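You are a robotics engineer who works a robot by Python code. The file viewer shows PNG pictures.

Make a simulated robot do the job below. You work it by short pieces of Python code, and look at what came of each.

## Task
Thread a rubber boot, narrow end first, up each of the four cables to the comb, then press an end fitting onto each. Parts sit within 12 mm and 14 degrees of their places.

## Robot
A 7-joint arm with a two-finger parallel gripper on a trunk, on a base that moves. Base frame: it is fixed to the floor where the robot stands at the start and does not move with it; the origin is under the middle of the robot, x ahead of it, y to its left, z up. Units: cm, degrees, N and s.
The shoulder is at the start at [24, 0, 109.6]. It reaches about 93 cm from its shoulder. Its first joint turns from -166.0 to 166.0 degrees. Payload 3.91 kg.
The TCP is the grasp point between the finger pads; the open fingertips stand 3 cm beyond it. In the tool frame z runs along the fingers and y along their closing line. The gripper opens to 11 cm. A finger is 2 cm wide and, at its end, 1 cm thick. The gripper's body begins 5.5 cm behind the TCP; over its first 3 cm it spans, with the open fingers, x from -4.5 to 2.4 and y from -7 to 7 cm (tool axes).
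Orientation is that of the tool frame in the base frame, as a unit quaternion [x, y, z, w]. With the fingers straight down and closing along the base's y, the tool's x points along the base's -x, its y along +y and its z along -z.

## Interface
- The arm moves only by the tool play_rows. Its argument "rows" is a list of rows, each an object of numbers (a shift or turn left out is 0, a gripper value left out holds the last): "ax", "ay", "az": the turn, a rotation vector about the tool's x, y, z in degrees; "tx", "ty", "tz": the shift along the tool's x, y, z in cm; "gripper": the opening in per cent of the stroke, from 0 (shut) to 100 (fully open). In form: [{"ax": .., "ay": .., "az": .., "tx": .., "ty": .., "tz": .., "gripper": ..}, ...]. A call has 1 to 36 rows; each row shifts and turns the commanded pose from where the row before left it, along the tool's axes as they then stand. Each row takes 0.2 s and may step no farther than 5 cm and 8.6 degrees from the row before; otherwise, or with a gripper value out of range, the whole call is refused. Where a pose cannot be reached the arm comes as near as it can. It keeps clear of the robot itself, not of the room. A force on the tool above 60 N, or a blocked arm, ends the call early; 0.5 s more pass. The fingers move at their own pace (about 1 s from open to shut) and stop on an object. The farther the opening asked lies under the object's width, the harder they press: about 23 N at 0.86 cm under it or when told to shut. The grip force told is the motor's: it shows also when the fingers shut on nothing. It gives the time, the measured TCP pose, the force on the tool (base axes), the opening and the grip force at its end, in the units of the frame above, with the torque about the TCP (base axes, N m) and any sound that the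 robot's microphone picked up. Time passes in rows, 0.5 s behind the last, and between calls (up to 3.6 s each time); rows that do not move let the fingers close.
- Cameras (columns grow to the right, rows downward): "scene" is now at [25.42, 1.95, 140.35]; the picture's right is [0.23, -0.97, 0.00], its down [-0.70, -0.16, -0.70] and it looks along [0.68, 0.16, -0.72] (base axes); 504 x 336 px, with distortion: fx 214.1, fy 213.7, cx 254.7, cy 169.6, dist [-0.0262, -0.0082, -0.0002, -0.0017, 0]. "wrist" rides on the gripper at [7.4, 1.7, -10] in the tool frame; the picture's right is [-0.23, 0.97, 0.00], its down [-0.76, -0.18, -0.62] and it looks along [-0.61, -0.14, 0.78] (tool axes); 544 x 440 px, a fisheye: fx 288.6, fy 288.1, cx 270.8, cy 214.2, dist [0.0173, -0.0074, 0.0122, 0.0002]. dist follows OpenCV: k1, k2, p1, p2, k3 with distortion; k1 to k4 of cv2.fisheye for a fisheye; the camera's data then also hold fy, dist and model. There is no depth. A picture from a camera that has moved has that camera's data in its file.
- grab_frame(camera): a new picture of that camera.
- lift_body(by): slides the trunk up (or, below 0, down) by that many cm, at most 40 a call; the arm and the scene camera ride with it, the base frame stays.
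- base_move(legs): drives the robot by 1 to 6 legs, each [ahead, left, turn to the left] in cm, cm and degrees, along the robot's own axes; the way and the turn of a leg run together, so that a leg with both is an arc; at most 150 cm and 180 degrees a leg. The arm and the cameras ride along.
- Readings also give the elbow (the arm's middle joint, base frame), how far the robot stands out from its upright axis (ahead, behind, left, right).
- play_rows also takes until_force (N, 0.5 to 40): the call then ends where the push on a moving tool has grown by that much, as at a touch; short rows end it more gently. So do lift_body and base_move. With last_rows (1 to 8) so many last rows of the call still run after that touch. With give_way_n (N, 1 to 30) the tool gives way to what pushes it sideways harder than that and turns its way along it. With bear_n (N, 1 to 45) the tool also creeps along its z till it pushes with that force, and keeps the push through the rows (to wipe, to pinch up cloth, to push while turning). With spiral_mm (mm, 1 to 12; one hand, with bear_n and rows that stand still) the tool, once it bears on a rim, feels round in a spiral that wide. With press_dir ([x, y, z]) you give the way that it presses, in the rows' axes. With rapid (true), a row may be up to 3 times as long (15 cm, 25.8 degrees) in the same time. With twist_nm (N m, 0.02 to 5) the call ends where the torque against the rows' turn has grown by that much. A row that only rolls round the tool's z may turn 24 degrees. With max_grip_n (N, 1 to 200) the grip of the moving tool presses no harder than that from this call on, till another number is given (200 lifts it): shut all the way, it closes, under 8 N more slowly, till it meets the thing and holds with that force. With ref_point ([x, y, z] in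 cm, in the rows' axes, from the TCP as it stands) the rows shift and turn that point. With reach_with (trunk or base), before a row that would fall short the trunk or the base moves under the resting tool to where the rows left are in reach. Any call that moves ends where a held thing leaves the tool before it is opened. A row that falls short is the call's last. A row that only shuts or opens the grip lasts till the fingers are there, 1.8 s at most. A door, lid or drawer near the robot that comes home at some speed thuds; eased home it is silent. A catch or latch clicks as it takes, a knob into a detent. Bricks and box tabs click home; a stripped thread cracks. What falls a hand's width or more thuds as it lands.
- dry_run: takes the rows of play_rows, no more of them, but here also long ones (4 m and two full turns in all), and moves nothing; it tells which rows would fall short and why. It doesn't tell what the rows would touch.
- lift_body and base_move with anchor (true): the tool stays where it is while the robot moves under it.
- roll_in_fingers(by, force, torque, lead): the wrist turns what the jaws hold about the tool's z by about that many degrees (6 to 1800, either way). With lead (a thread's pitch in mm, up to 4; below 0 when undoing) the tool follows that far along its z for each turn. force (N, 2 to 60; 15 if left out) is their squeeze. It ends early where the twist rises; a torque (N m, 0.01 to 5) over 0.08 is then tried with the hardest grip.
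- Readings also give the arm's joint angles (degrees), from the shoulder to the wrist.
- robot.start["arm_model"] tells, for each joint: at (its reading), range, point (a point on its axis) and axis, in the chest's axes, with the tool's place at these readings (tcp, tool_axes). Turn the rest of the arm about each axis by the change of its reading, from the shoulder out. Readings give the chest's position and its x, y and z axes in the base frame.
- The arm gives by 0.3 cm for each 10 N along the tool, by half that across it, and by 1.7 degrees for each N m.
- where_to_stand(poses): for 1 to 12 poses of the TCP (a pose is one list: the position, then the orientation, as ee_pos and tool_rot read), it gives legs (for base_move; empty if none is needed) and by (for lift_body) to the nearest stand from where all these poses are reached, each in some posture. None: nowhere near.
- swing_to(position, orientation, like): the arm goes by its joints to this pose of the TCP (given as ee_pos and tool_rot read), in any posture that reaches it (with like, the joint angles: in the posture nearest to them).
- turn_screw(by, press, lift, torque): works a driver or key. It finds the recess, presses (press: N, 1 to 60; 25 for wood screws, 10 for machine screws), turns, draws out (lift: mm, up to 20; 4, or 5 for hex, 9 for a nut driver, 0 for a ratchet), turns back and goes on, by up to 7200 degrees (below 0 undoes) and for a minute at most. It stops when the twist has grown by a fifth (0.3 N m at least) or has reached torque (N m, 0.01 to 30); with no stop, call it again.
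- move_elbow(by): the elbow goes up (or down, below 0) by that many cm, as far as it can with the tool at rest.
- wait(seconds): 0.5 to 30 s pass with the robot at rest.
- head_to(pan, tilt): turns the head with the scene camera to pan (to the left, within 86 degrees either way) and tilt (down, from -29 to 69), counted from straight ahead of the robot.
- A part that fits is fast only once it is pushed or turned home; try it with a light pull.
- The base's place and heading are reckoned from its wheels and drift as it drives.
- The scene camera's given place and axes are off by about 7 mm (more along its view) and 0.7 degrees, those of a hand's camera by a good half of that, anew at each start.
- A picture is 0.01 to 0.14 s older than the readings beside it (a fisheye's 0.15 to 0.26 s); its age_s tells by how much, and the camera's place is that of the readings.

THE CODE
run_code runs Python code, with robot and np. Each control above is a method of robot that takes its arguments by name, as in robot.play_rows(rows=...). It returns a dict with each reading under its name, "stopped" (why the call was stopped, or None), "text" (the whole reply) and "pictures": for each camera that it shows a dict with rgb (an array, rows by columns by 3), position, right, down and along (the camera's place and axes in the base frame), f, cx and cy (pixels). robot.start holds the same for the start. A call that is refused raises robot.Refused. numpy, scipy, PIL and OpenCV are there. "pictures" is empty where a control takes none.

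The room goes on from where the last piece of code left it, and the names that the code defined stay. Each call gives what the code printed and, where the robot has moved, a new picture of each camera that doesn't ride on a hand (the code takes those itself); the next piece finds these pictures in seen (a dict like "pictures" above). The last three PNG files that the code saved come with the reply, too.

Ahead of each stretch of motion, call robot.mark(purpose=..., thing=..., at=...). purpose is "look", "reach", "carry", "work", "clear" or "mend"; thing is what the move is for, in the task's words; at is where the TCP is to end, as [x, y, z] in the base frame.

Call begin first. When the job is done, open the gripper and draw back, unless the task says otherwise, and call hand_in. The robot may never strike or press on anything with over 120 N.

Request:
begin()

```text
The code runs in /workdir/runs/start0.
time: 0.0
ee_pos: [59.21, -22.36, 105.65]
tool_rot: [0.0, 1.0, 0.0, -0.001]
force: [-0.2, 0.2, 0.0]
moment: [0.02, 0.0, 0.01]
width: 11.01
gripper_force: 0.0
joint angles: [93.3, 107.2, -74.9, 114.6, 112.0, -95.9, 24.7]
elbow: [25.47, -34.18, 121.37]
trunk travel left (down, up): [-61.1, 7.1]
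robot x, y, heading: [0.12, 0.36, 0.5]
stands out: [64.0, 34.0, 34.0, 41.6]
chest position: [13.89, 0.06, 109.68]
chest axes: [[1.0, 0.0, 0.0], [0.0, 1.0, 0.0], [0.0, 0.0, 1.0]]
head pan, tilt: [13.0, 45.8]
at 0 s; pictures: scene
```

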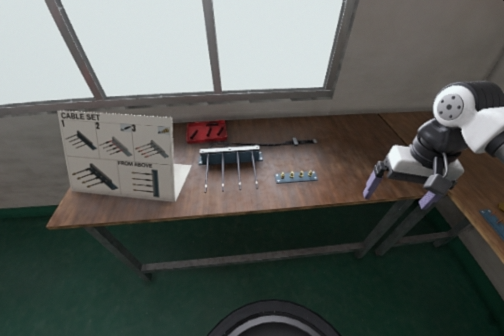

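```python
import numpy as np, cv2, json, os
from PIL import Image
print(os.getcwd(), os.listdir('.'))
for k,v in robot.start.items():
    if k!='pictures': print(k, ':', v)
for k,p in robot.start['pictures'].items():
    print(k, {a:b for a,b in p.items() if a!='rgb'})
print([a for a in dir(robot) if not a.startswith('_')])
p=robot.start['pictures']['scene']
im=p['rgb']
def crop(im,x0,y0,x1,y1,s,name):
    c=cv2.resize(im[y0:y1,x0:x1],None,fx=s,fy=s,interpolation=cv2.INTER_CUBIC)
    Image.fromarray(c).save(name)
crop(im,50,100,200,210,7,'card.png')
crop(im,175,105,335,205,7,'work.png')
w=robot.grab_frame(camera='wrist')
print(w['text'])
pw=w['pictures']['wrist']
print({a:b for a,b in pw.items() if a!='rgb'})
crop(pw['rgb'],0,0,544,440,2,'wrist.png')
```

```text
/workdir/runs/start0 ['now.json', '.link', '.new', '.mark', '.shown', 'printed.txt', 'pics']
stopped : None
text : time: 0.0
ee_pos: [59.21, -22.36, 105.65]
tool_rot: [0.0, 1.0, 0.0, -0.001]
force: [-0.2, 0.2, 0.0]
moment: [0.02, 0.0, 0.01]
width: 11.01
gripper_force: 0.0
joint angles: [93.3, 107.2, -74.9, 114.6, 112.0, -95.9, 24.7]
elbow: [25.47, -34.18, 121.37]
trunk travel left (down, up): [-61.1, 7.1]
robot x, y, heading: [0.12, 0.36, 0.5]
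stands out: [64.0, 34.0, 34.0, 41.6]
chest position: [13.89, 0.06, 109.68]
chest axes: [[1.0, 0.0, 0.0], [0.0, 1.0, 0.0], [0.0, 0.0, 1.0]]
head pan, tilt: [13.0, 45.8]
time : 0.0
ee_pos : [59.21, -22.36, 105.65]
tool_rot : [0.0, 1.0, 0.0, -0.001]
force : [-0.2, 0.2, 0.0]
moment : [0.02, 0.0, 0.01]
width : 11.01
gripper_force : 0.0
joint angles : [93.3, 107.2, -74.9, 114.6, 112.0, -95.9, 24.7]
elbow : [25.47, -34.18, 121.37]
trunk travel left (down, up) : [-61.1, 7.1]
robot x, y, heading : [0.12, 0.36, 0.5]
stands out : [64.0, 34.0, 34.0, 41.6]
chest position : [13.89, 0.06, 109.68]
chest axes : [[1.0, 0.0, 0.0], [0.0, 1.0, 0.0], [0.0, 0.0, 1.0]]
head pan, tilt : [13.0, 45.8]
arm_model : {'at': [93.34, 107.22, -74.94, 114.61, 111.99, -95.87, 24.72], 'range': [[-164.0, 164.0], [-66.0, 124.0], [-147.0, 147.0], [2.0, 147.0], [-164.0, 164.0], [-115.0, 115.0], [-172.0, 172.0]], 'point': [[10.0, 0.0, 10.0], [10.0, 0.0, 0.0], [9.4, -10.3, 3.2], [11.41, -34.26, 11.53], [23.07, -32.49, 14.03], [45.19, -22.32, 16.53], [45.19, -22.32, 9.53]], 'axis': [[0.0, 0.0, -1.0], [-0.9983, 0.0583, 0.0], [-0.0557, -0.9535, 0.2961], [-0.2427, 0.3005, 0.9224], [0.9037, 0.4158, 0.1023], [0.418, -0.9085, 0.0], [0.0, 0.0, -1.0]], 'slides': [False, False, False, False, False, False, False], 'tcp': [45.19, -22.32, -3.97], 'tool_axes': [[-1.0, 0.0002, 0.0], [0.0002, 1.0, 0.0], [0.0, 0.0, -1.0]]}
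scene {'position': array([ 25.42,   1.95, 140.35]), 'right': array([ 0.2253, -0.9743,  0.    ]), 'down': array([-0.6979, -0.1614, -0.6978]), 'along': array([ 0.6798,  0.1572, -0.7163]), 'f': 214.1, 'cx': 254.7, 'cy': 169.6, 'fy': 213.7, 'dist': array([-0.0262, -0.0082, -0.0002, -0.0017,  0.    ]), 'model': 'radial', 'age_s': 0.026}
wrist {'position': array([ 51.82, -20.55, 115.62]), 'right': array([ 2.276e-01,  9.738e-01, -1.000e-04]), 'down': array([ 0.7609, -0.1777,  0.6241]), 'along': array([ 0.6077, -0.142 , -0.7814]), 'f': 288.6, 'cx': 270.8, 'cy': 214.2, 'fy': 288.1, 'dist': array([ 0.0173, -0.0074,  0.0122,  0.0002]), 'model': 'fisheye', 'age_s': 0.196}
['Refused', 'start']
taken
{'position': array([ 51.82, -20.55, 115.62]), 'right': array([ 2.276e-01,  9.738e-01, -1.000e-04]), 'down': array([ 0.7609, -0.1777,  0.6241]), 'along': array([ 0.6077, -0.142 , -0.7814]), 'f': 288.6, 'cx': 270.8, 'cy': 214.2, 'fy': 288.1, 'dist': array([ 0.0173, -0.0074,  0.0122,  0.0002]), 'model': 'fisheye', 'age_s': 0.196}
at 0 s; pictures: card.png, work.png, wrist.png
```

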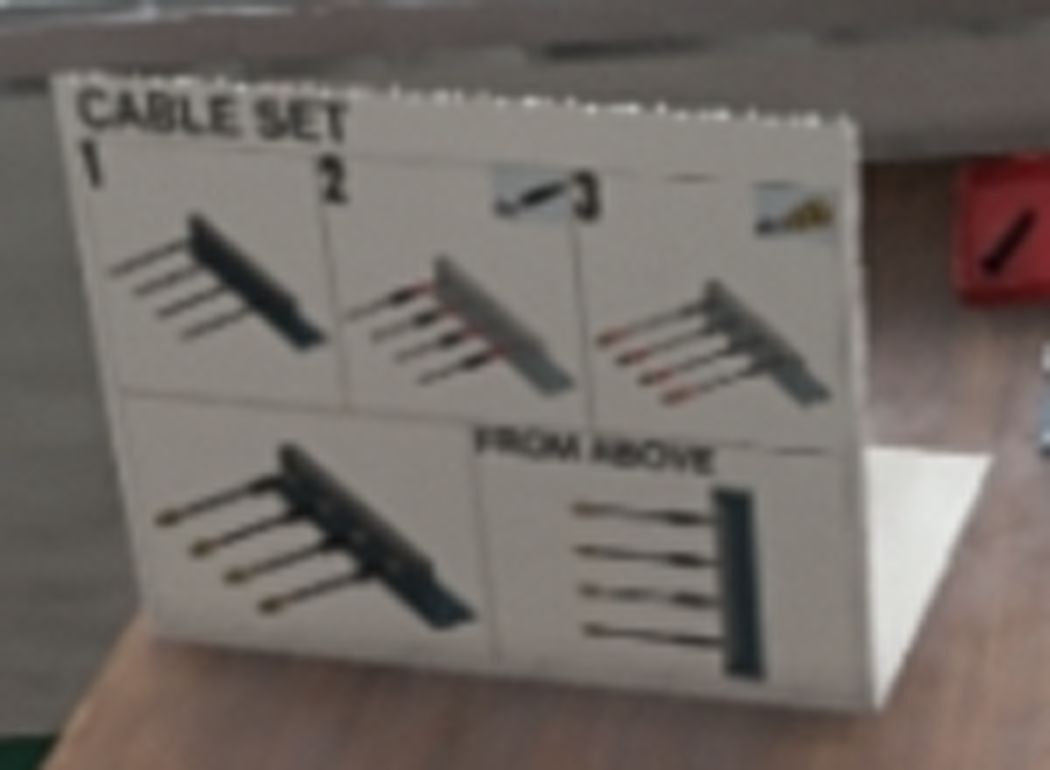

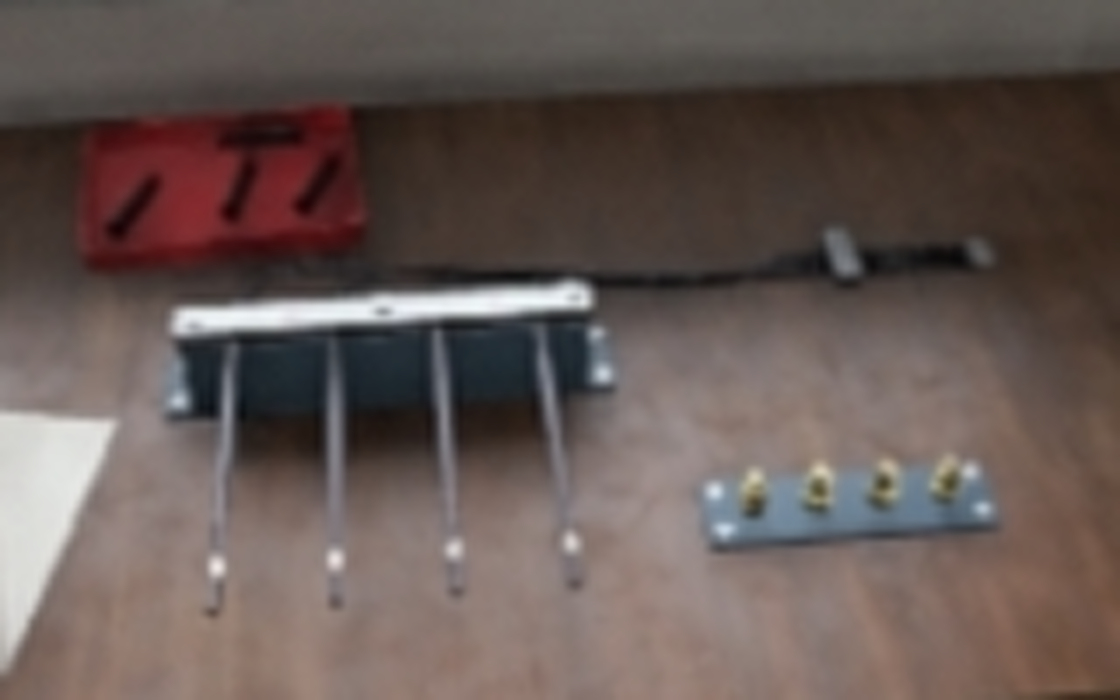

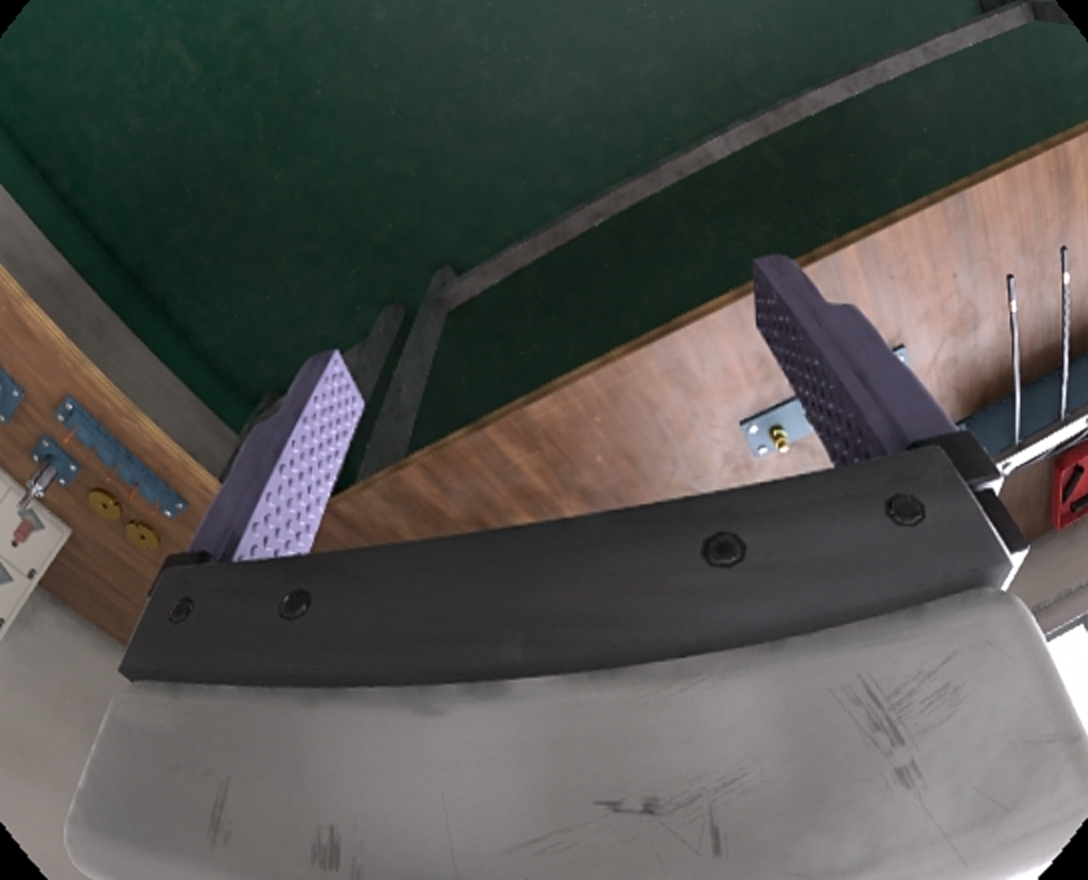

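```python
from scipy.spatial.transform import Rotation as Rot, Slerp
from scipy.optimize import least_squares
np.set_printoptions(precision=3,suppress=True,linewidth=160)
def K_(p): return np.array([[p['f'],0,p['cx']],[0,p['fy'],p['cy']],[0,0,1.]])
def Rc_(p):
    M=np.stack([p['right'],p['down'],p['along']],1); u,s,vt=np.linalg.svd(M); return u@vt
def ray(p,uv):
    uv=np.array(uv,float).reshape(-1,2)
    if p['model']=='fisheye':
        x=(uv[:,0]-p['cx'])/p['f']; y=(uv[:,1]-p['cy'])/p['fy']; td=np.hypot(x,y); t=td.copy(); k=p['dist']
        for i in range(15):
            f=t*(1+k[0]*t**2+k[1]*t**4+k[2]*t**6+k[3]*t**8)-td
            df=1+3*k[0]*t**2+5*k[1]*t**4+7*k[2]*t**6+9*k[3]*t**8
            t-=f/df
        s=np.sin(t)/np.maximum(td,1e-9)
        d=np.stack([x*s,y*s,np.cos(t)],1)
    else:
        n=cv2.undistortPoints(uv.reshape(-1,1,2),K_(p),np.array(p['dist'])).reshape(-1,2)
        d=np.c_[n,np.ones(len(n))]; d/=np.linalg.norm(d,axis=1,keepdims=True)
    return (d@Rc_(p).T).squeeze()
def proj(p,X):
    X=np.array(X,float).reshape(-1,3); c=(X-p['position'])@Rc_(p)
    if p['model']=='fisheye':
        r=np.hypot(c[:,0],c[:,1]); t=np.arctan2(r,c[:,2]); k=p['dist']
        td=t*(1+k[0]*t**2+k[1]*t**4+k[2]*t**6+k[3]*t**8)/np.maximum(r,1e-9)
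        return np.stack([p['cx']+p['f']*c[:,0]*td,p['cy']+p['fy']*c[:,1]*td],1).squeeze()
    return cv2.projectPoints(c,np.zeros(3),np.zeros(3),K_(p),np.array(p['dist']))[0].squeeze()
def onz(p,uv,z):
    d=ray(p,uv).reshape(-1,3); o=np.array(p['position']); return (o+d*((z-o[2])/d[:,2])[:,None]).squeeze()
def tri(obs):
    A=np.zeros((3,3));b=np.zeros(3)
    for p,uv in obs:
        d=ray(p,uv);M=np.eye(3)-np.outer(d,d);A+=M;b+=M@np.array(p['position'])
    X=np.linalg.solve(A,b)
    return X,[np.round(proj(p,X)-np.array(uv),1) for p,uv in obs]
s0=robot.start['pictures']['scene']; w0=pw
def S(u,v): return (175+(u+.5)/7-.5,105+(v+.5)/7-.5)
def W(u,v): return ((u+.5)/2-.5,(v+.5)/2-.5)
for n,a,b in [('tip4',S(574,585),W(1010,276)),('tip3',S(457,594),W(1064,247)),('screwFR',S(984,509),W(752,431)),('screwBR',S(971,470),W(762,450)),('root4',S(540,325),W(1018,445))]:
    print(n,tri([(s0,a),(w0,b)]))
crop(im,0,0,504,336,3,'scene.png')
```

```text
tip4 (array([71.884, 12.011, 81.838]), [array([0. , 0.7]), array([0.7, 1.5])])
tip3 (array([69.72 , 17.467, 82.143]), [array([0. , 0.9]), array([0.8, 1.8])])
screwFR (array([87.667, -8.898, 75.837]), [array([-0. ,  0.5]), array([0.3, 1. ])])
screwBR (array([90.094, -7.961, 76.246]), [array([-0.1,  0.8]), array([0.4, 1.6])])
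root4 (array([90.354, 18.252, 82.437]), [array([-0.1,  0.3]), array([0.1, 0.7])])
at 0 s; pictures: scene.png
```

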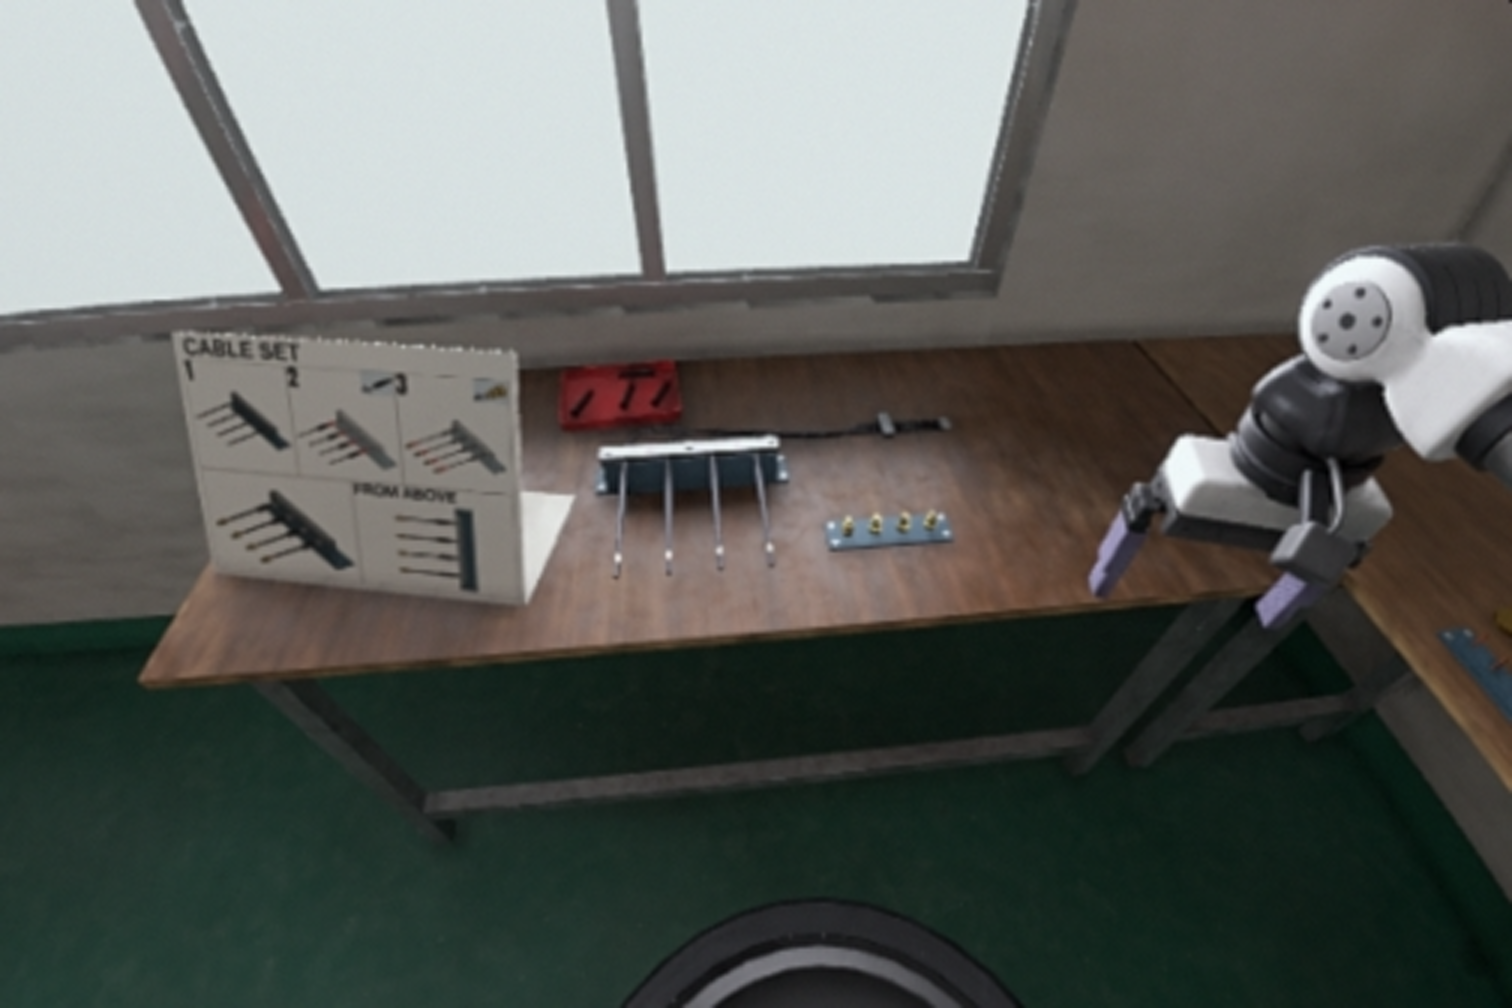

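```python
def S3(u,v): return ((u+.5)/3-.5,(v+.5)/3-.5)
zt=75.5
for n,uv in [('tblFL',S3(140,681)),('tblFmid',S3(700,638)),('tblFR',S3(1250,592)),('tblB1',S3(700,362)),('tblB2',S3(1135,342)),('cardFR',S3(526,603)),('cardBR',S3(574,496)),('cardFL',S3(215,572)),
  ('trayFL',S(90,268)),('trayFR',S(362,248)),('b1',S(135,208)),('b2',S(240,190)),('b3',S(322,185)),('b4',S(260,135)),('combbaseFL',S(166,418)),('combbaseFR',S(615,388)),('fit1',S(752,508)),('fit4',S(945,495))]:
    print(n,onz(s0,uv,zt))
for n,uv in [('tip1',S(212,612)),('tip2',S(336,605)),('tip3',S(457,594)),('tip4',S(574,585)),('r1',S(233,343)),('r2',S(335,337)),('r3',S(437,330)),('r4',S(540,325))]:
    print(n,onz(s0,uv,82.2))
def grab(cam='wrist',n=1):
    ps=[robot.grab_frame(camera=cam)['pictures'][cam] for i in range(n)]
    p=dict(ps[-1]); p['f32']=np.mean([q['rgb'].astype(np.float32) for q in ps],0); p['rgb']=np.clip(p['f32']+.5,0,255).astype(np.uint8); return p
import time
t=time.time(); s1=grab('scene',6); print(time.time()-t)
crop(s1['rgb'],110,115,180,165,16,'card.png')
crop(s1['rgb'],180,115,235,150,20,'tray.png')
w1=grab('wrist',3)
crop(w1['rgb'],360,110,544,280,6,'wrist.png')
```

```text
tblFL [43.941 79.893 75.5  ]
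tblFmid [64.608 18.895 75.5  ]
tblFR [ 86.62  -47.578  75.5  ]
tblB1 [120.966  36.197  75.5  ]
tblB2 [147.13  -43.197  75.5  ]
cardFR [64.575 41.366 75.5  ]
cardBR [83.472 43.638 75.5  ]
cardFL [59.543 83.939 75.5  ]
trayFL [97.242 51.862 75.5  ]
trayFR [103.563  34.277  75.5  ]
b1 [104.351  51.725  75.5  ]
b2 [108.108  45.143  75.5  ]
b3 [110.039  39.502  75.5  ]
b4 [115.15   46.299  75.5  ]
combbaseFL [84.596 40.74  75.5  ]
combbaseFR [93.523 14.189 75.5  ]
fit1 [85.279  4.325 75.5  ]
fit4 [88.875 -6.66  75.5  ]
tip1 [66.231 28.995 82.2  ]
tip2 [68.029 23.195 82.2  ]
tip3 [70.048 17.567 82.2  ]
tip4 [71.92 12.03 82.2 ]
r1 [85.23  35.453 82.2  ]
r2 [87.076 29.813 82.2  ]
r3 [89.024 24.156 82.2  ]
r4 [90.832 18.345 82.2  ]
2.417494058609009
at 0 s; pictures: card.png, tray.png, wrist.png
```

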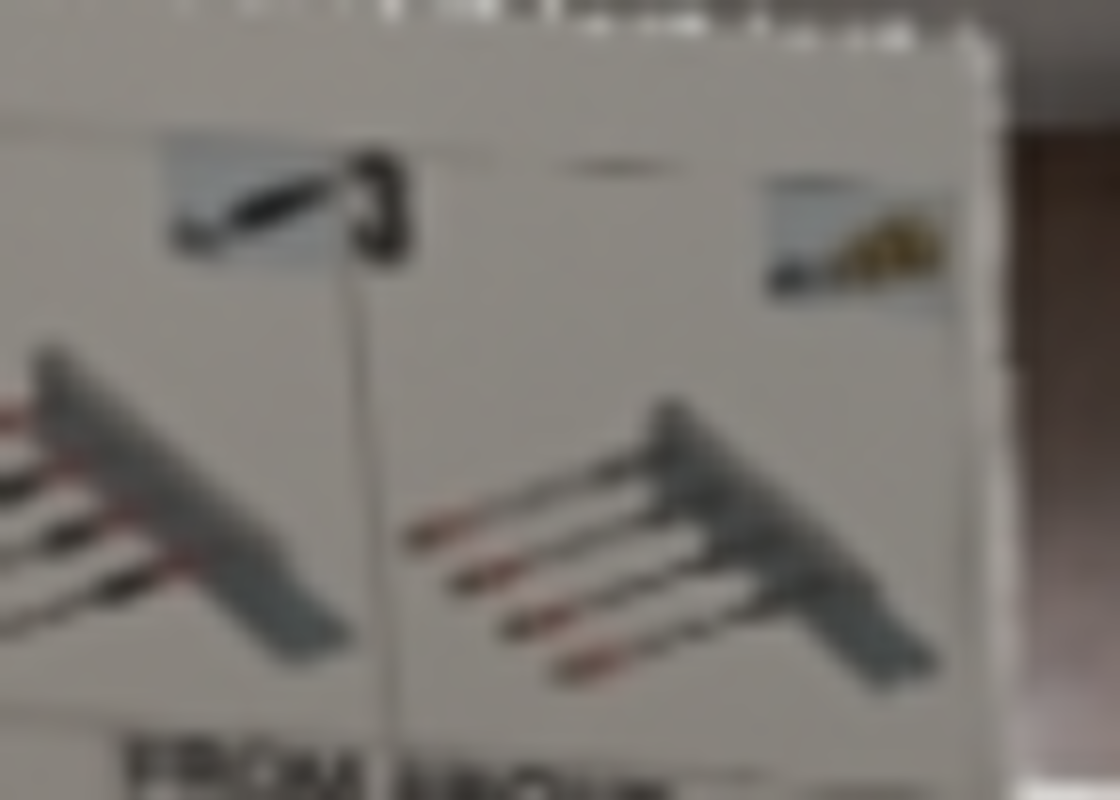

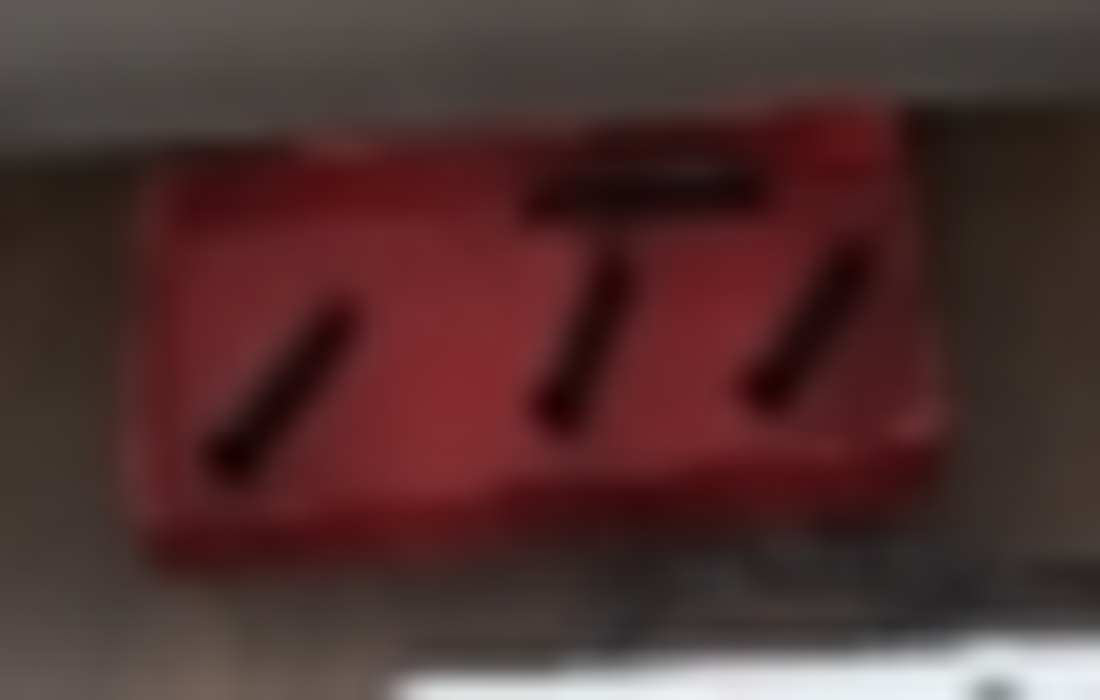

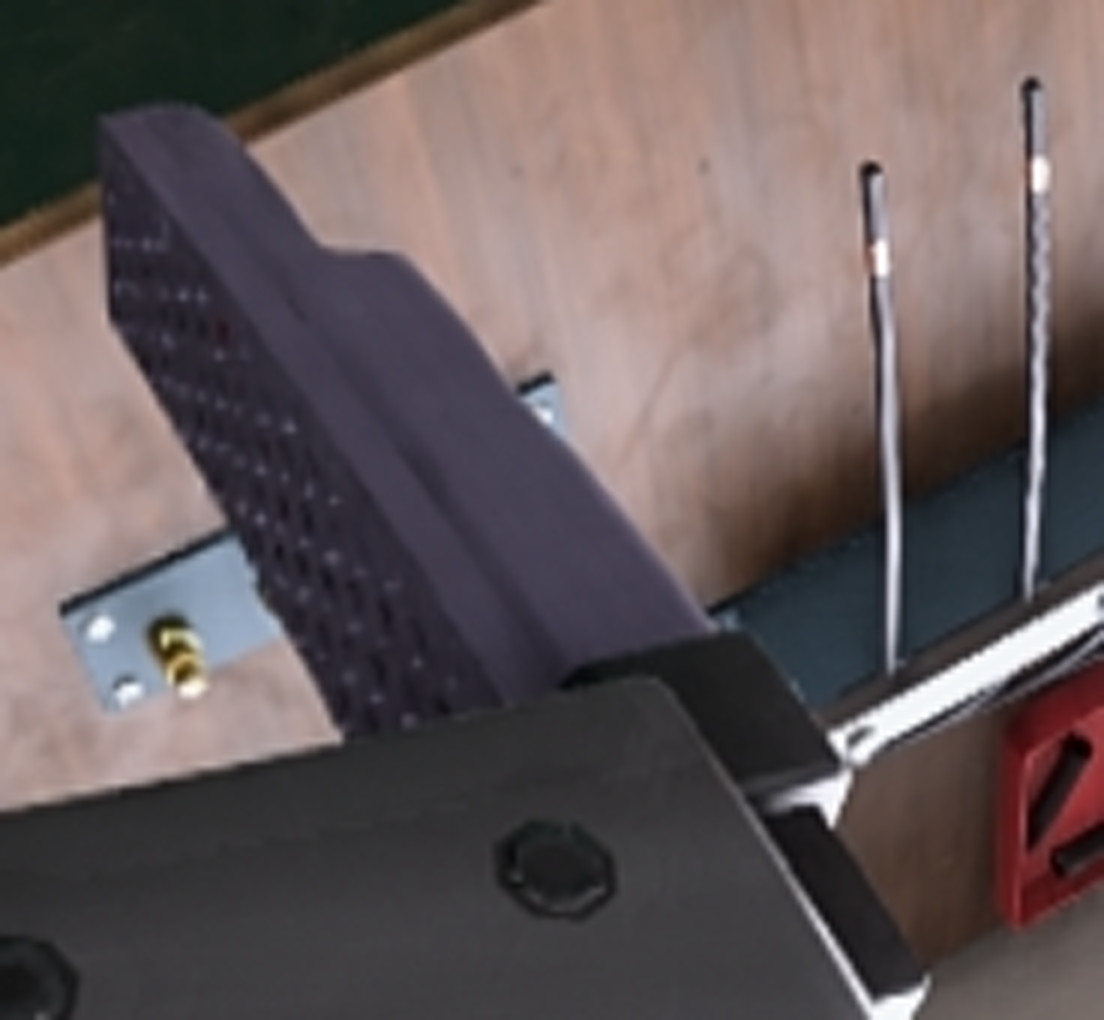

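```python
th=np.radians(18.5); U=np.array([np.cos(th),np.sin(th),0]); V=np.array([-np.sin(th),np.cos(th),0]); Z=np.array([0,0,1.])
TB=np.stack([U,V,Z],1)
def B(u,v,z): return TB@np.array([u,v,z],float)
def T(X): return np.array(X)@TB
for n,uv,z in [('wallfloor',S3(0,627),0),('wallfloor2',S3(170,615),0),('legL',S3(447,840),0),('legR',S3(1075,772),0),('legR2',S3(1140,765),0),('beamL',S3(430,803),12),('beamR',S3(1090,740),12),('b1',S(135,208),76.3),('b2',S(240,190),76.3),('b3',S(322,185),76.3),('b4',S(260,135),76.3)]:
    print(n,T(onz(s0,uv,z)))
def W6(u,v): return (360+(u+.5)/6-.5,110+(v+.5)/6-.5)
X,e=tri([(s0,S(322,185)),(w0,W6(1058,790))]); print('b3',T(X),e)
def Rtool(yaw,pitch=0,roll=0):
    # tool down; tool x along table direction yaw (deg from +u); pitch>0: fingers point toward tool-x heading ; roll about heading
    R0=np.array([[1,0,0],[0,-1,0],[0,0,-1.]])
    return TB@Rot.from_euler('z',yaw,degrees=True).as_matrix()@Rot.from_euler('x',roll,degrees=True).as_matrix()@Rot.from_euler('y',-pitch,degrees=True).as_matrix()@R0
def pose(p,R): return [float(a) for a in p]+[float(a) for a in Rot.from_matrix(R).as_quat()]
P=[pose(B(113,16,79),Rtool(-25)),pose(B(115,8,79),Rtool(-15)),pose(B(115,3,79),Rtool(-30)),pose(B(122,7,79),Rtool(90)),
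   pose(B(66,6.5,85),Rtool(0)),pose(B(66,-11.5,85),Rtool(0)),pose(B(88,6.5,85),Rtool(0)),pose(B(88,-11.5,85),Rtool(0))]
print(robot.where_to_stand(poses=P)['text'])
print(robot.where_to_stand(poses=P[:3]+P[4:])['text'])
print(robot.where_to_stand(poses=P[:4])['text'])
print(robot.where_to_stand(poses=P[:3])['text'])
print(robot.where_to_stand(poses=P[4:])['text'])
```

```text
wallfloor [136.095 192.388   0.   ]
wallfloor2 [136.579 143.945   0.   ]
legL [72.727 54.602  0.   ]
legR [ 73.837 -79.625   0.   ]
legR2 [ 73.694 -94.909   0.   ]
beamL [75.879 54.338 12.   ]
beamR [ 75.774 -79.343  12.   ]
b1 [114.253  15.668  76.3  ]
b2 [115.709   8.325  76.3  ]
b3 [115.75    2.436  76.3  ]
b4 [122.667   7.202  76.3  ]
b3 [112.819   2.289  77.891] [array([-0.2,  0.8]), array([0.2, 1.5])]
legs: [[30.0, 15.0, 0.0], [0.0, 0.0, 15.0]]
by: -30.0
legs: [[30.0, 15.0, 0.0], [0.0, 0.0, 15.0]]
by: -30.0
legs: [[30.0, 22.5, 0.0]]
by: 0.0
legs: [[30.0, 22.5, 0.0]]
by: 0.0
legs: [[7.5, 7.5, 0.0]]
by: 0.0
at 0 s; pictures: scene
```

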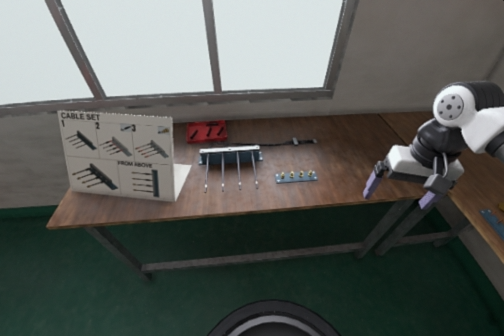

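```python
AM=robot.start['arm_model']; q_at=np.array(AM['at']); QR=np.array(AM['range']); AP=np.array(AM['point']); AX=np.array(AM['axis']); AX/=np.linalg.norm(AX,axis=1,keepdims=True)
TCP0=np.array(AM['tcp']); RT0=np.array(AM['tool_axes']).T
def rodr(a,t):
    Kx=np.array([[0,-a[2],a[1]],[a[2],0,-a[0]],[-a[1],a[0],0]]); return np.eye(3)+np.sin(t)*Kx+(1-np.cos(t))*Kx@Kx
def fk(q,full=False):
    R=np.eye(3);t=np.zeros(3);pts=[];axs=[]
    for i in range(7):
        pts.append(R@AP[i]+t);axs.append(R@AX[i])
        Ri=rodr(AX[i],np.radians(q[i]-q_at[i])); ti=AP[i]-Ri@AP[i]
        t=R@ti+t;R=R@Ri
    if full: return R@TCP0+t,R@RT0,np.array(pts),np.array(axs)
    return R@TCP0+t,R@RT0
def ik(p,R,q0,it=60):
    q=np.array(q0,float)
    for i in range(it):
        pp,RR,pts,axs=fk(q,True)
        e=np.r_[(p-pp)/30,Rot.from_matrix(R@RR.T).as_rotvec()]
        if np.linalg.norm(e)<1e-4: return q,True
        J=np.r_[np.cross(axs,pp-pts).T/30,axs.T]
        dq=J.T@np.linalg.solve(J@J.T+1e-3*np.eye(6),e); dq*=min(1,0.4/np.abs(dq).max())
        q=np.clip(q+np.degrees(dq),QR[:,0],QR[:,1])
    return q,False
rng=np.random.default_rng(0)
def sols(p,R,chest,Rch,n=40):
    out=[]
    for i in range(n):
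        q,ok=ik(Rch.T@(p-chest),Rch.T@R,rng.uniform(QR[:,0],QR[:,1]),40)
        if ok:
            m=np.minimum(q-QR[:,0],QR[:,1]-q).min(); out.append((m,q,chest+Rch@fk(q,True)[2][3]))
    return sorted(out,key=lambda a:-a[0])
for q4 in [2,15,30,60,147]:
    q=q_at.copy();q[3]=q4; pts=fk(q,True)[2]; print(q4,np.linalg.norm(pts[5]-pts[1]))
def stand(u,v,hd,z):
    Rch=Rot.from_euler('z',18.5+hd,degrees=True).as_matrix(); return B(u,v,z)+Rch@np.array([13.85,0,0]),Rch
ch,Rch=stand(32,0,0,109.6)
for n,p,R in [('b1',B(113,16,79),Rtool(-25)),('b4',B(122,7,79),Rtool(90)),('c1',B(66,6.5,85),Rtool(0)),('c4',B(66,-11.5,85),Rtool(0)),('c1e',B(88,6.5,85),Rtool(0)),('b1A',B(113,16,79),Rtool(155))]:
    s=sols(p,R,ch,Rch); print(n,len(s))
    for a in s[:4]: print('   ',round(a[0]),a[1].round(),T(a[2]).round())
```

```text
2 72.11852239917586
15 72.31088705862447
30 71.3781038848471
60 65.885497041652
147 27.212744761559545
b1 10
    35 [  23.   89. -104.   79.   92.  -76.  -99.] [ 90. -11. 108.]
    28 [-52.  96. 113.  79.  79.  69.   2.] [ 81.  26. 112.]
    25 [  24.   75.  -87.   79.   75.  -90. -101.] [ 89. -11. 100.]
    19 [-46. 105. 128.  79.  64.  58.   6.] [ 82.  24. 117.]
b4 20
    37 [  21.   87. -104.   54.   96.  -77.  123.] [ 91.  -9. 107.]
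    37 [ -33.   87.  104.   54.   84.   77. -111.] [ 88.  17. 107.]
    36 [  21.   85. -100.   54.  -88.   79.  -56.] [ 91. -10. 106.]
    32 [ 21.  81. -92.  54. -96.  83. -57.] [ 90. -10. 104.]
c1 0
c4 0
c1e 16
    10 [-80.  88.  97. 137. -84. -86. 123.] [ 66.  35. 108.]
    10 [-81.  73.  91. 137. 103. 102. -55.] [65. 33. 99.]
    7 [-73. 117. 110. 137.  85.  57. -57.] [ 69.  30. 125.]
    1 [ 99. -65. -92. 137. 106. 109. -53.] [65. 32. 95.]
b1A 10
    37 [-55.  87. 102.  79. -89. -78.   1.] [ 79.  27. 107.]
    36 [  23.   88. -103.   79.  -89.   77.  -99.] [ 90. -11. 108.]
    26 [  20.   98. -116.   79.  -76.   66. -101.] [ 91.  -9. 113.]
    25 [  19.   99. -117.   79.  -75.   65. -101.] [ 91.  -9. 114.]
at 0 s; pictures: none, as the robot has not moved
```

```python
# card top right corner
a=onz(s0,S3(526,603),75.8);b=onz(s0,S3(574,496),75.8); n=np.cross(b-a,Z); d=ray(s0,S3(518,352)); o=s0['position']
print('card top',T(o+d*((a-o)@n)/(d@n)), T(a),T(b))
for uv in [S3(1165,478),S3(1180,437),S3(1388,510),S3(1372,545)]:
    print('hand',onz(s0,uv,117.5)-np.array([59.21,-22.36,105.65]))
def best(p,R,ch,Rch):
    out=[]
    for q0 in [[60,100,-100,100,90,-80,-100],[60,115,-120,100,90,-60,-100],[70,110,-90,130,100,-90,-100],[30,115,-140,50,90,-60,-120],[90,118,-90,135,100,-90,-100]]:
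        q,ok=ik(Rch.T@(p-ch),Rch.T@R,q0,40)
        if ok: out.append((np.minimum(q-QR[:,0],QR[:,1]-q).min(),q,T(ch+Rch@fk(q,True)[2][3])))
    return max(out,key=lambda a:a[0]) if out else None
def ins(v,roll,u=67.5):
    R=Rtool(0,0,roll); return B(u,v,82.2)-2.4*R[:,2],R
for st in [(23,15,0,95),(23,20,0,100),(24,22,0,109.6),(23,18,0,90),(24,20,0,116)]:
    ch,Rch=stand(*st); print(st)
    for n,(p,R) in [('b1',(B(113,16,79),Rtool(-25))),('b3',(B(114,2.4,79),Rtool(-25))),('c1r0',ins(6.5,0)),('c1r25',ins(6.5,25)),('c2r0',ins(.5,0)),('c4',ins(-11.5,0)),('c4e',ins(-11.5,0,88))]:
        s=best(p,R,ch,Rch); print('   ',n,None if s is None else (round(s[0]),s[1].round(),s[2].round()))
print(T(ins(6.5,25)[1][:,2]))
```

```text
card top [ 89.89   15.376 101.309] [74.134 18.623 75.8  ] [92.689 14.799 75.8  ]
hand [-5.036  9.198 11.85 ]
hand [-1.153  7.631 11.85 ]
hand [-4.867 -2.076 11.85 ]
hand [-7.766 -0.137 11.85 ]
(23, 15, 0, 95)
    b1 (26, array([  28.,   98.,  -96.,   58.,  100.,  -89., -125.]), array([ 80.,   1., 100.]))
    b3 (26, array([  35.,   98.,  -99.,   49.,  102.,  -89., -142.]), array([ 78.,  -3., 100.]))
    c1r0 None
    c1r25 (2, array([ 119.,  114.,  -80.,  145.,  137.,  -67., -163.]), array([ 34., -15., 110.]))
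    c2r0 None
    c4 (7, array([ 120.,   99.,  -76.,  133.,  107.,  -94., -165.]), array([ 32., -17., 102.]))
    c4e (11, array([  86.,  102.,  -85.,  104.,  103.,  -92., -161.]), array([ 53., -20., 103.]))
(23, 20, 0, 100)
    b1 (30, array([  32.,   94.,  -98.,   58.,   98.,  -85., -130.]), array([ 79.,   4., 102.]))
    b3 (24, array([  36.,   93.,  -98.,   44.,   97.,  -87., -148.]), array([ 78.,   1., 101.]))
    c1r0 None
    c1r25 (7, array([ 118.,   92.,  -85.,  140.,  118.,  -83., -159.]), array([ 33., -13., 101.]))
    c2r0 (3, array([ 117.,  105.,  -84.,  144.,  104.,  -81., -153.]), array([ 34., -12., 110.]))
    c4 None
    c4e (4, array([  87.,   99.,  -90.,   99.,   99.,  -88., -168.]), array([ 52., -15., 106.]))
(24, 22, 0, 109.6)
    b1 (37, array([  34.,   87., -102.,   59.,   94.,  -78., -131.]), array([ 79.,   5., 107.]))
    b3 (22, array([  37.,   85., -101.,   42.,   95.,  -79., -150.]), array([ 78.,   3., 106.]))
    c1r0 None
    c1r25 (6, array([ 121.,   86., -101.,  138.,  104.,  -78., -166.]), array([ 32., -11., 107.]))
    c2r0 (4, array([ 116.,  103., -104.,  143.,   87.,  -71., -154.]), array([ 35., -11., 117.]))
    c4 None
    c4e (1, array([  88.,   94., -100.,   98.,   92.,  -80., -171.]), array([ 52., -14., 111.]))
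(23, 18, 0, 90)
    b1 (22, array([  30.,  102.,  -94.,   56.,  102.,  -93., -129.]), array([79.,  3., 97.]))
    b3 (22, array([  35.,  101.,  -97.,   43.,  103.,  -93., -147.]), array([78.,  1., 97.]))
    c1r0 (1, array([ 110.,  108.,  -60.,  146.,  124.,  -91., -139.]), array([ 38., -15., 103.]))
    c1r25 (9, array([ 115.,   95.,  -67.,  138.,  133.,  -90., -151.]), array([ 35., -16.,  95.]))
    c2r0 (7, array([ 117.,  107.,  -64.,  140.,  120.,  -92., -152.]), array([ 34., -14., 102.]))
    c4 (2, array([ 120.,  101.,  -70.,  126.,  111., -100., -170.]), array([ 32., -14.,  98.]))
    c4e (5, array([  86.,  105.,  -81.,   97.,  106.,  -97., -167.]), array([ 53., -16., 100.]))
(24, 20, 0, 116)
    b1 (41, array([  31.,   81., -105.,   54.,   91.,  -73., -131.]), array([ 80.,   5., 110.]))
    b3 (22, array([  34.,   80., -103.,   38.,   94.,  -74., -150.]), array([ 79.,   3., 109.]))
    c1r0 None
    c1r25 (7, array([ 118.,   86., -113.,  137.,   95.,  -69., -165.]), array([ 34., -13., 112.]))
    c2r0 (4, array([ 110.,  100., -117.,  143.,   74.,  -66., -146.]), array([ 39., -15., 121.]))
    c4 (2, array([ 105.,  118., -128.,  127.,   94.,  -44., -170.]), array([ 42., -12., 131.]))
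    c4e (5, array([  86.,   93., -108.,   99.,   90.,  -71., -167.]), array([ 54., -16., 117.]))
[-0.     0.423 -0.906]
at 0 s; pictures: none, as the robot has not moved
```

```python
LOG=[]; PICS={}
def upd(r,show=True):
    global last
    last=r; LOG.append({k:v for k,v in r.items() if k!='pictures'})
    if show:
        R=Rot.from_quat(r['tool_rot']).as_matrix()
        print('t',r['time'],'uvz',T(r['ee_pos']).round(2),'x',T(R[:,0]).round(3),'z',T(R[:,2]).round(3),'F',T(r['force']).round(1),'w',r['width'],'g',r['gripper_force'],'\n   q',r['joint angles'],'elb',T(r['elbow']).round(),'stop',r['stopped'])
        extra=[l for l in r['text'].split('\n') if l.split(':')[0] not in robot.start]
        if extra: print('   ',extra)
    return r
robot.mark(purpose='reach',thing='rubber boot',at=[float(a) for a in B(114,2.4,79)])
r=upd(robot.base_move(legs=[[30.3,0,18.0]]))
print(r['text']); print(r['pictures'].keys())
PICS['s2']=grab('scene',4); PICS['w2']=grab('wrist',4)
crop(PICS['s2']['rgb'],0,0,504,336,3,'scene.png'); crop(PICS['w2']['rgb'],0,0,544,440,2,'wrist.png')
```

```text
t 2.4 uvz [ 88.93 -27.29 105.69] x [-1.     0.003 -0.   ] z [ 0.     0.002 -1.   ] F [0.8 0.2 0.1] w 11.01 g 0.1 
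   q [93.3, 107.2, -74.9, 114.6, 112.0, -95.9, 24.7] elb [ 55. -39. 121.] stop None
time: 2.4
ee_pos: [92.99, 2.34, 105.69]
tool_rot: [-0.159, 0.987, 0.001, 0.0]
force: [0.7, 0.4, 0.1]
moment: [0.06, 0.0, -0.03]
width: 11.01
gripper_force: 0.1
joint angles: [93.3, 107.2, -74.9, 114.6, 112.0, -95.9, 24.7]
elbow: [64.73, -19.71, 121.41]
trunk travel left (down, up): [-61.1, 7.1]
robot x, y, heading: [29.51, 5.14, 18.2]
stands out: [64.0, 34.0, 34.0, 41.6]
chest position: [43.01, 9.25, 109.67]
chest axes: [[0.9489, 0.3154, -0.0003], [-0.3154, 0.9489, 0.0], [0.0002, 0.0001, 1.0]]
head pan, tilt: [13.0, 45.8]
dict_keys([])
at 2 s; pictures: scene, scene.png, wrist.png
```

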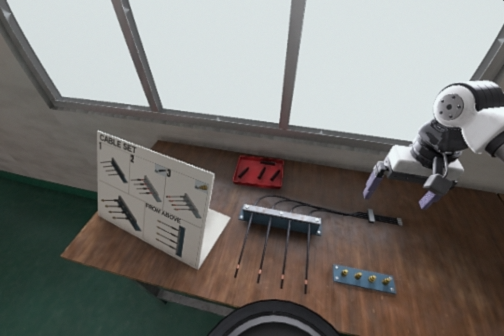

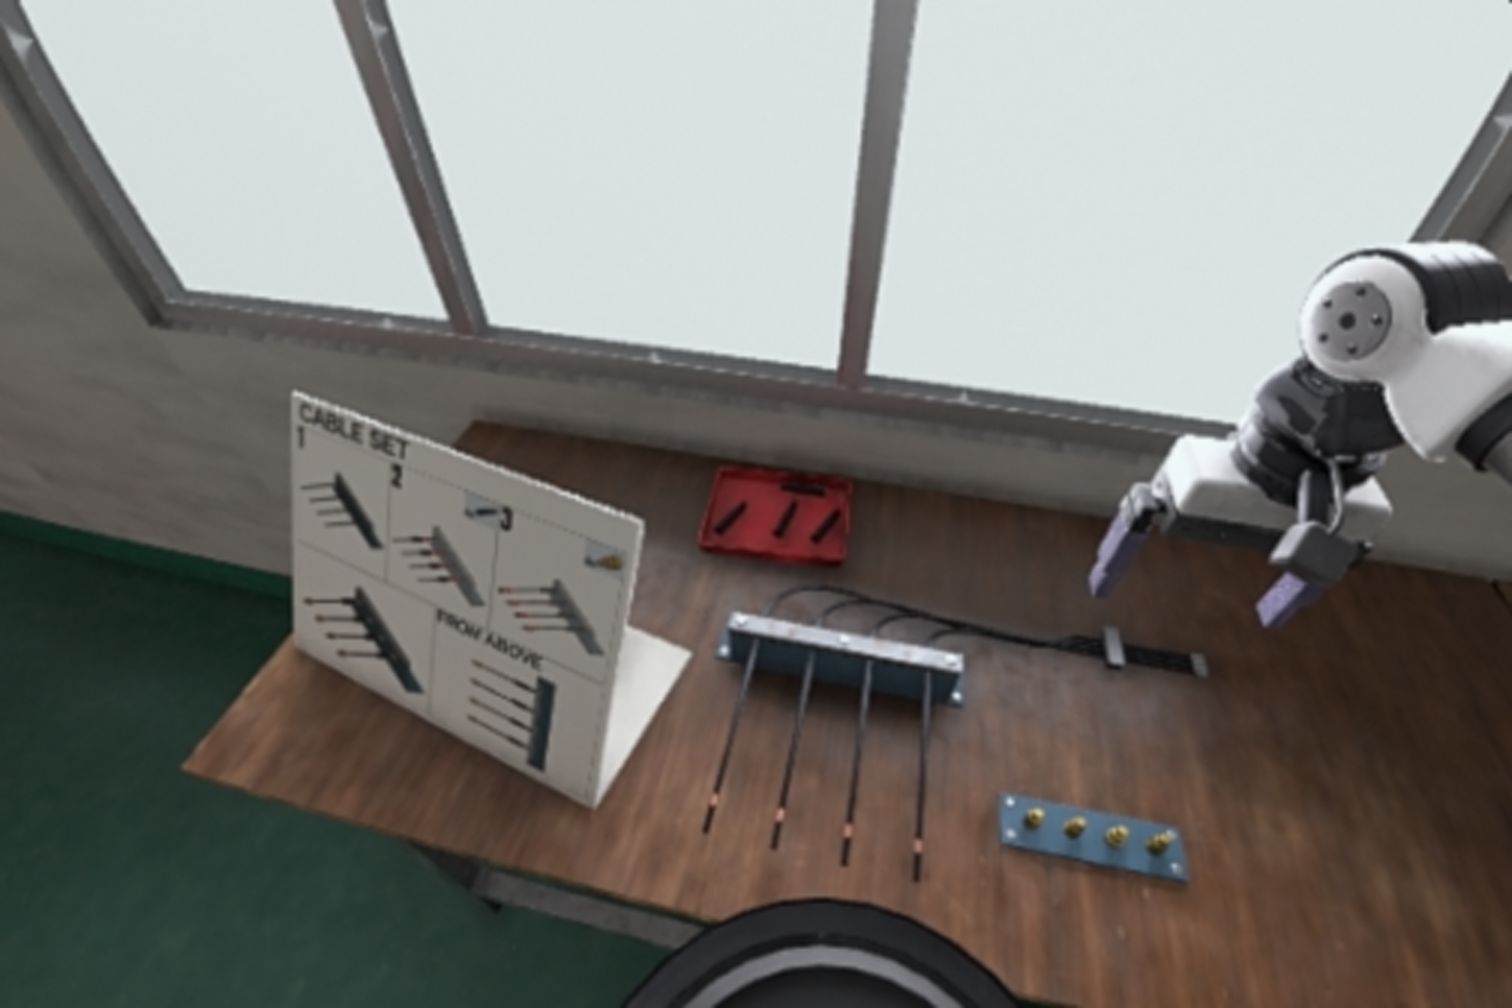

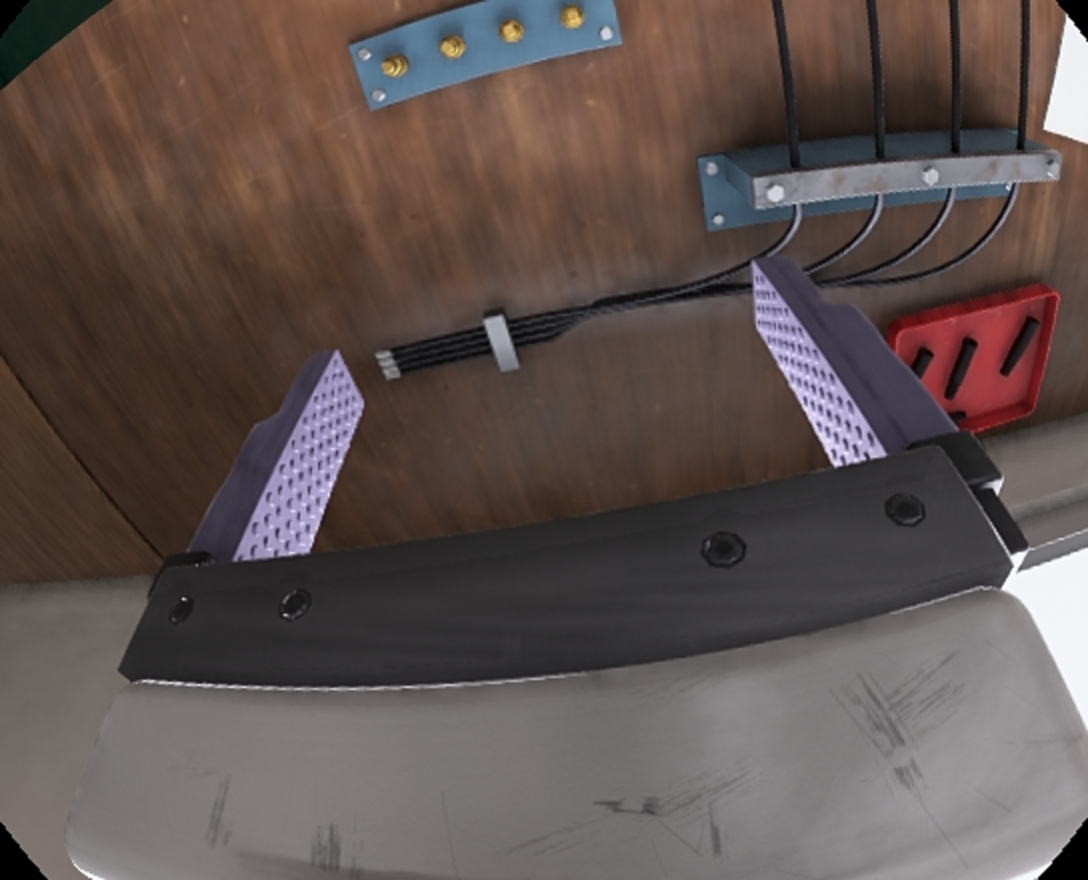

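```python
s2=PICS['s2'];w2=PICS['w2']; w2['ee']=np.array(last['ee_pos']); w2['rot']=np.array(last['tool_rot'])
w1['ee']=np.array(robot.start['ee_pos']); w1['rot']=np.array(robot.start['tool_rot']); PICS['w1']=w1
for n,obs in [('cardtop',[(s0,S3(518,352)),(s2,S3(642,520))]),('cardFR',[(s0,S3(526,603)),(s2,S3(596,807))]),
 ('sill',[(s0,S3(654,282)),(s2,S3(850,390))]),
 ('combscrewR',[(s2,S3(952,661)),(w2,W(775,193))]),('combscrewM',[(s2,S3(845,641)),(w2,W(931,176))]),
 ('fitscrewBR',[(s2,S3(1171,834)),(w2,W(379,96))]),('fitscrewBL',[(s2,S3(1010,802)),(w2,W(606,33))]),
 ('b1',[(s2,S3(731,518)),(w2,W(1019,346))]),('b2',[(s2,S3(787,519)),(w2,W(961,368))]),('tip4',[(s2,S3(916,881)),(s0,S(574,585))]),('tip1',[(s2,S3(706,833)),(s0,S(212,612))])]:
    X,e=tri(obs); print(n,T(X),e)
crop(w2['rgb'],168,0,318,62,9,'fit.png')
crop(w2['rgb'],435,135,540,225,10,'tray.png')
crop(s2['rgb'],90,125,220,275,8,'card.png')
```

```text
cardtop [ 87.579  14.63  102.699] [array([-0.1, -0. ]), array([0.1, 0. ])]
cardFR [73.016 17.83  77.231] [array([ 0.7, -0. ]), array([-0.8, -0.2])]
sill [124.11    1.937  92.254] [array([ 0.5, -0.1]), array([-0.6,  0. ])]
combscrewR [ 92.665 -13.901  83.029] [array([0.2, 0.6]), array([1. , 1.3])]
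combscrewM [92.438 -2.913 83.355] [array([0.1, 0.5]), array([0.7, 1.1])]
fitscrewBR [ 82.387 -36.369  76.657] [array([1.4, 0.8]), array([2.8, 0.4])]
fitscrewBL [ 82.183 -21.334  76.569] [array([1. , 1.2]), array([2.7, 1.6])]
b1 [112.394  14.923  76.962] [array([-0. ,  0.7]), array([0.5, 1.4])]
b2 [113.509   7.413  77.305] [array([-0. ,  0.9]), array([0.6, 1.8])]
tip4 [ 71.772 -11.544  82.559] [array([-0.7, -0. ]), array([ 0.5, -0.1])]
tip1 [71.544  6.124 82.779] [array([-0.9, -0.1]), array([ 0.7, -0.1])]
at 2 s; pictures: fit.png, tray.png, card.png
```

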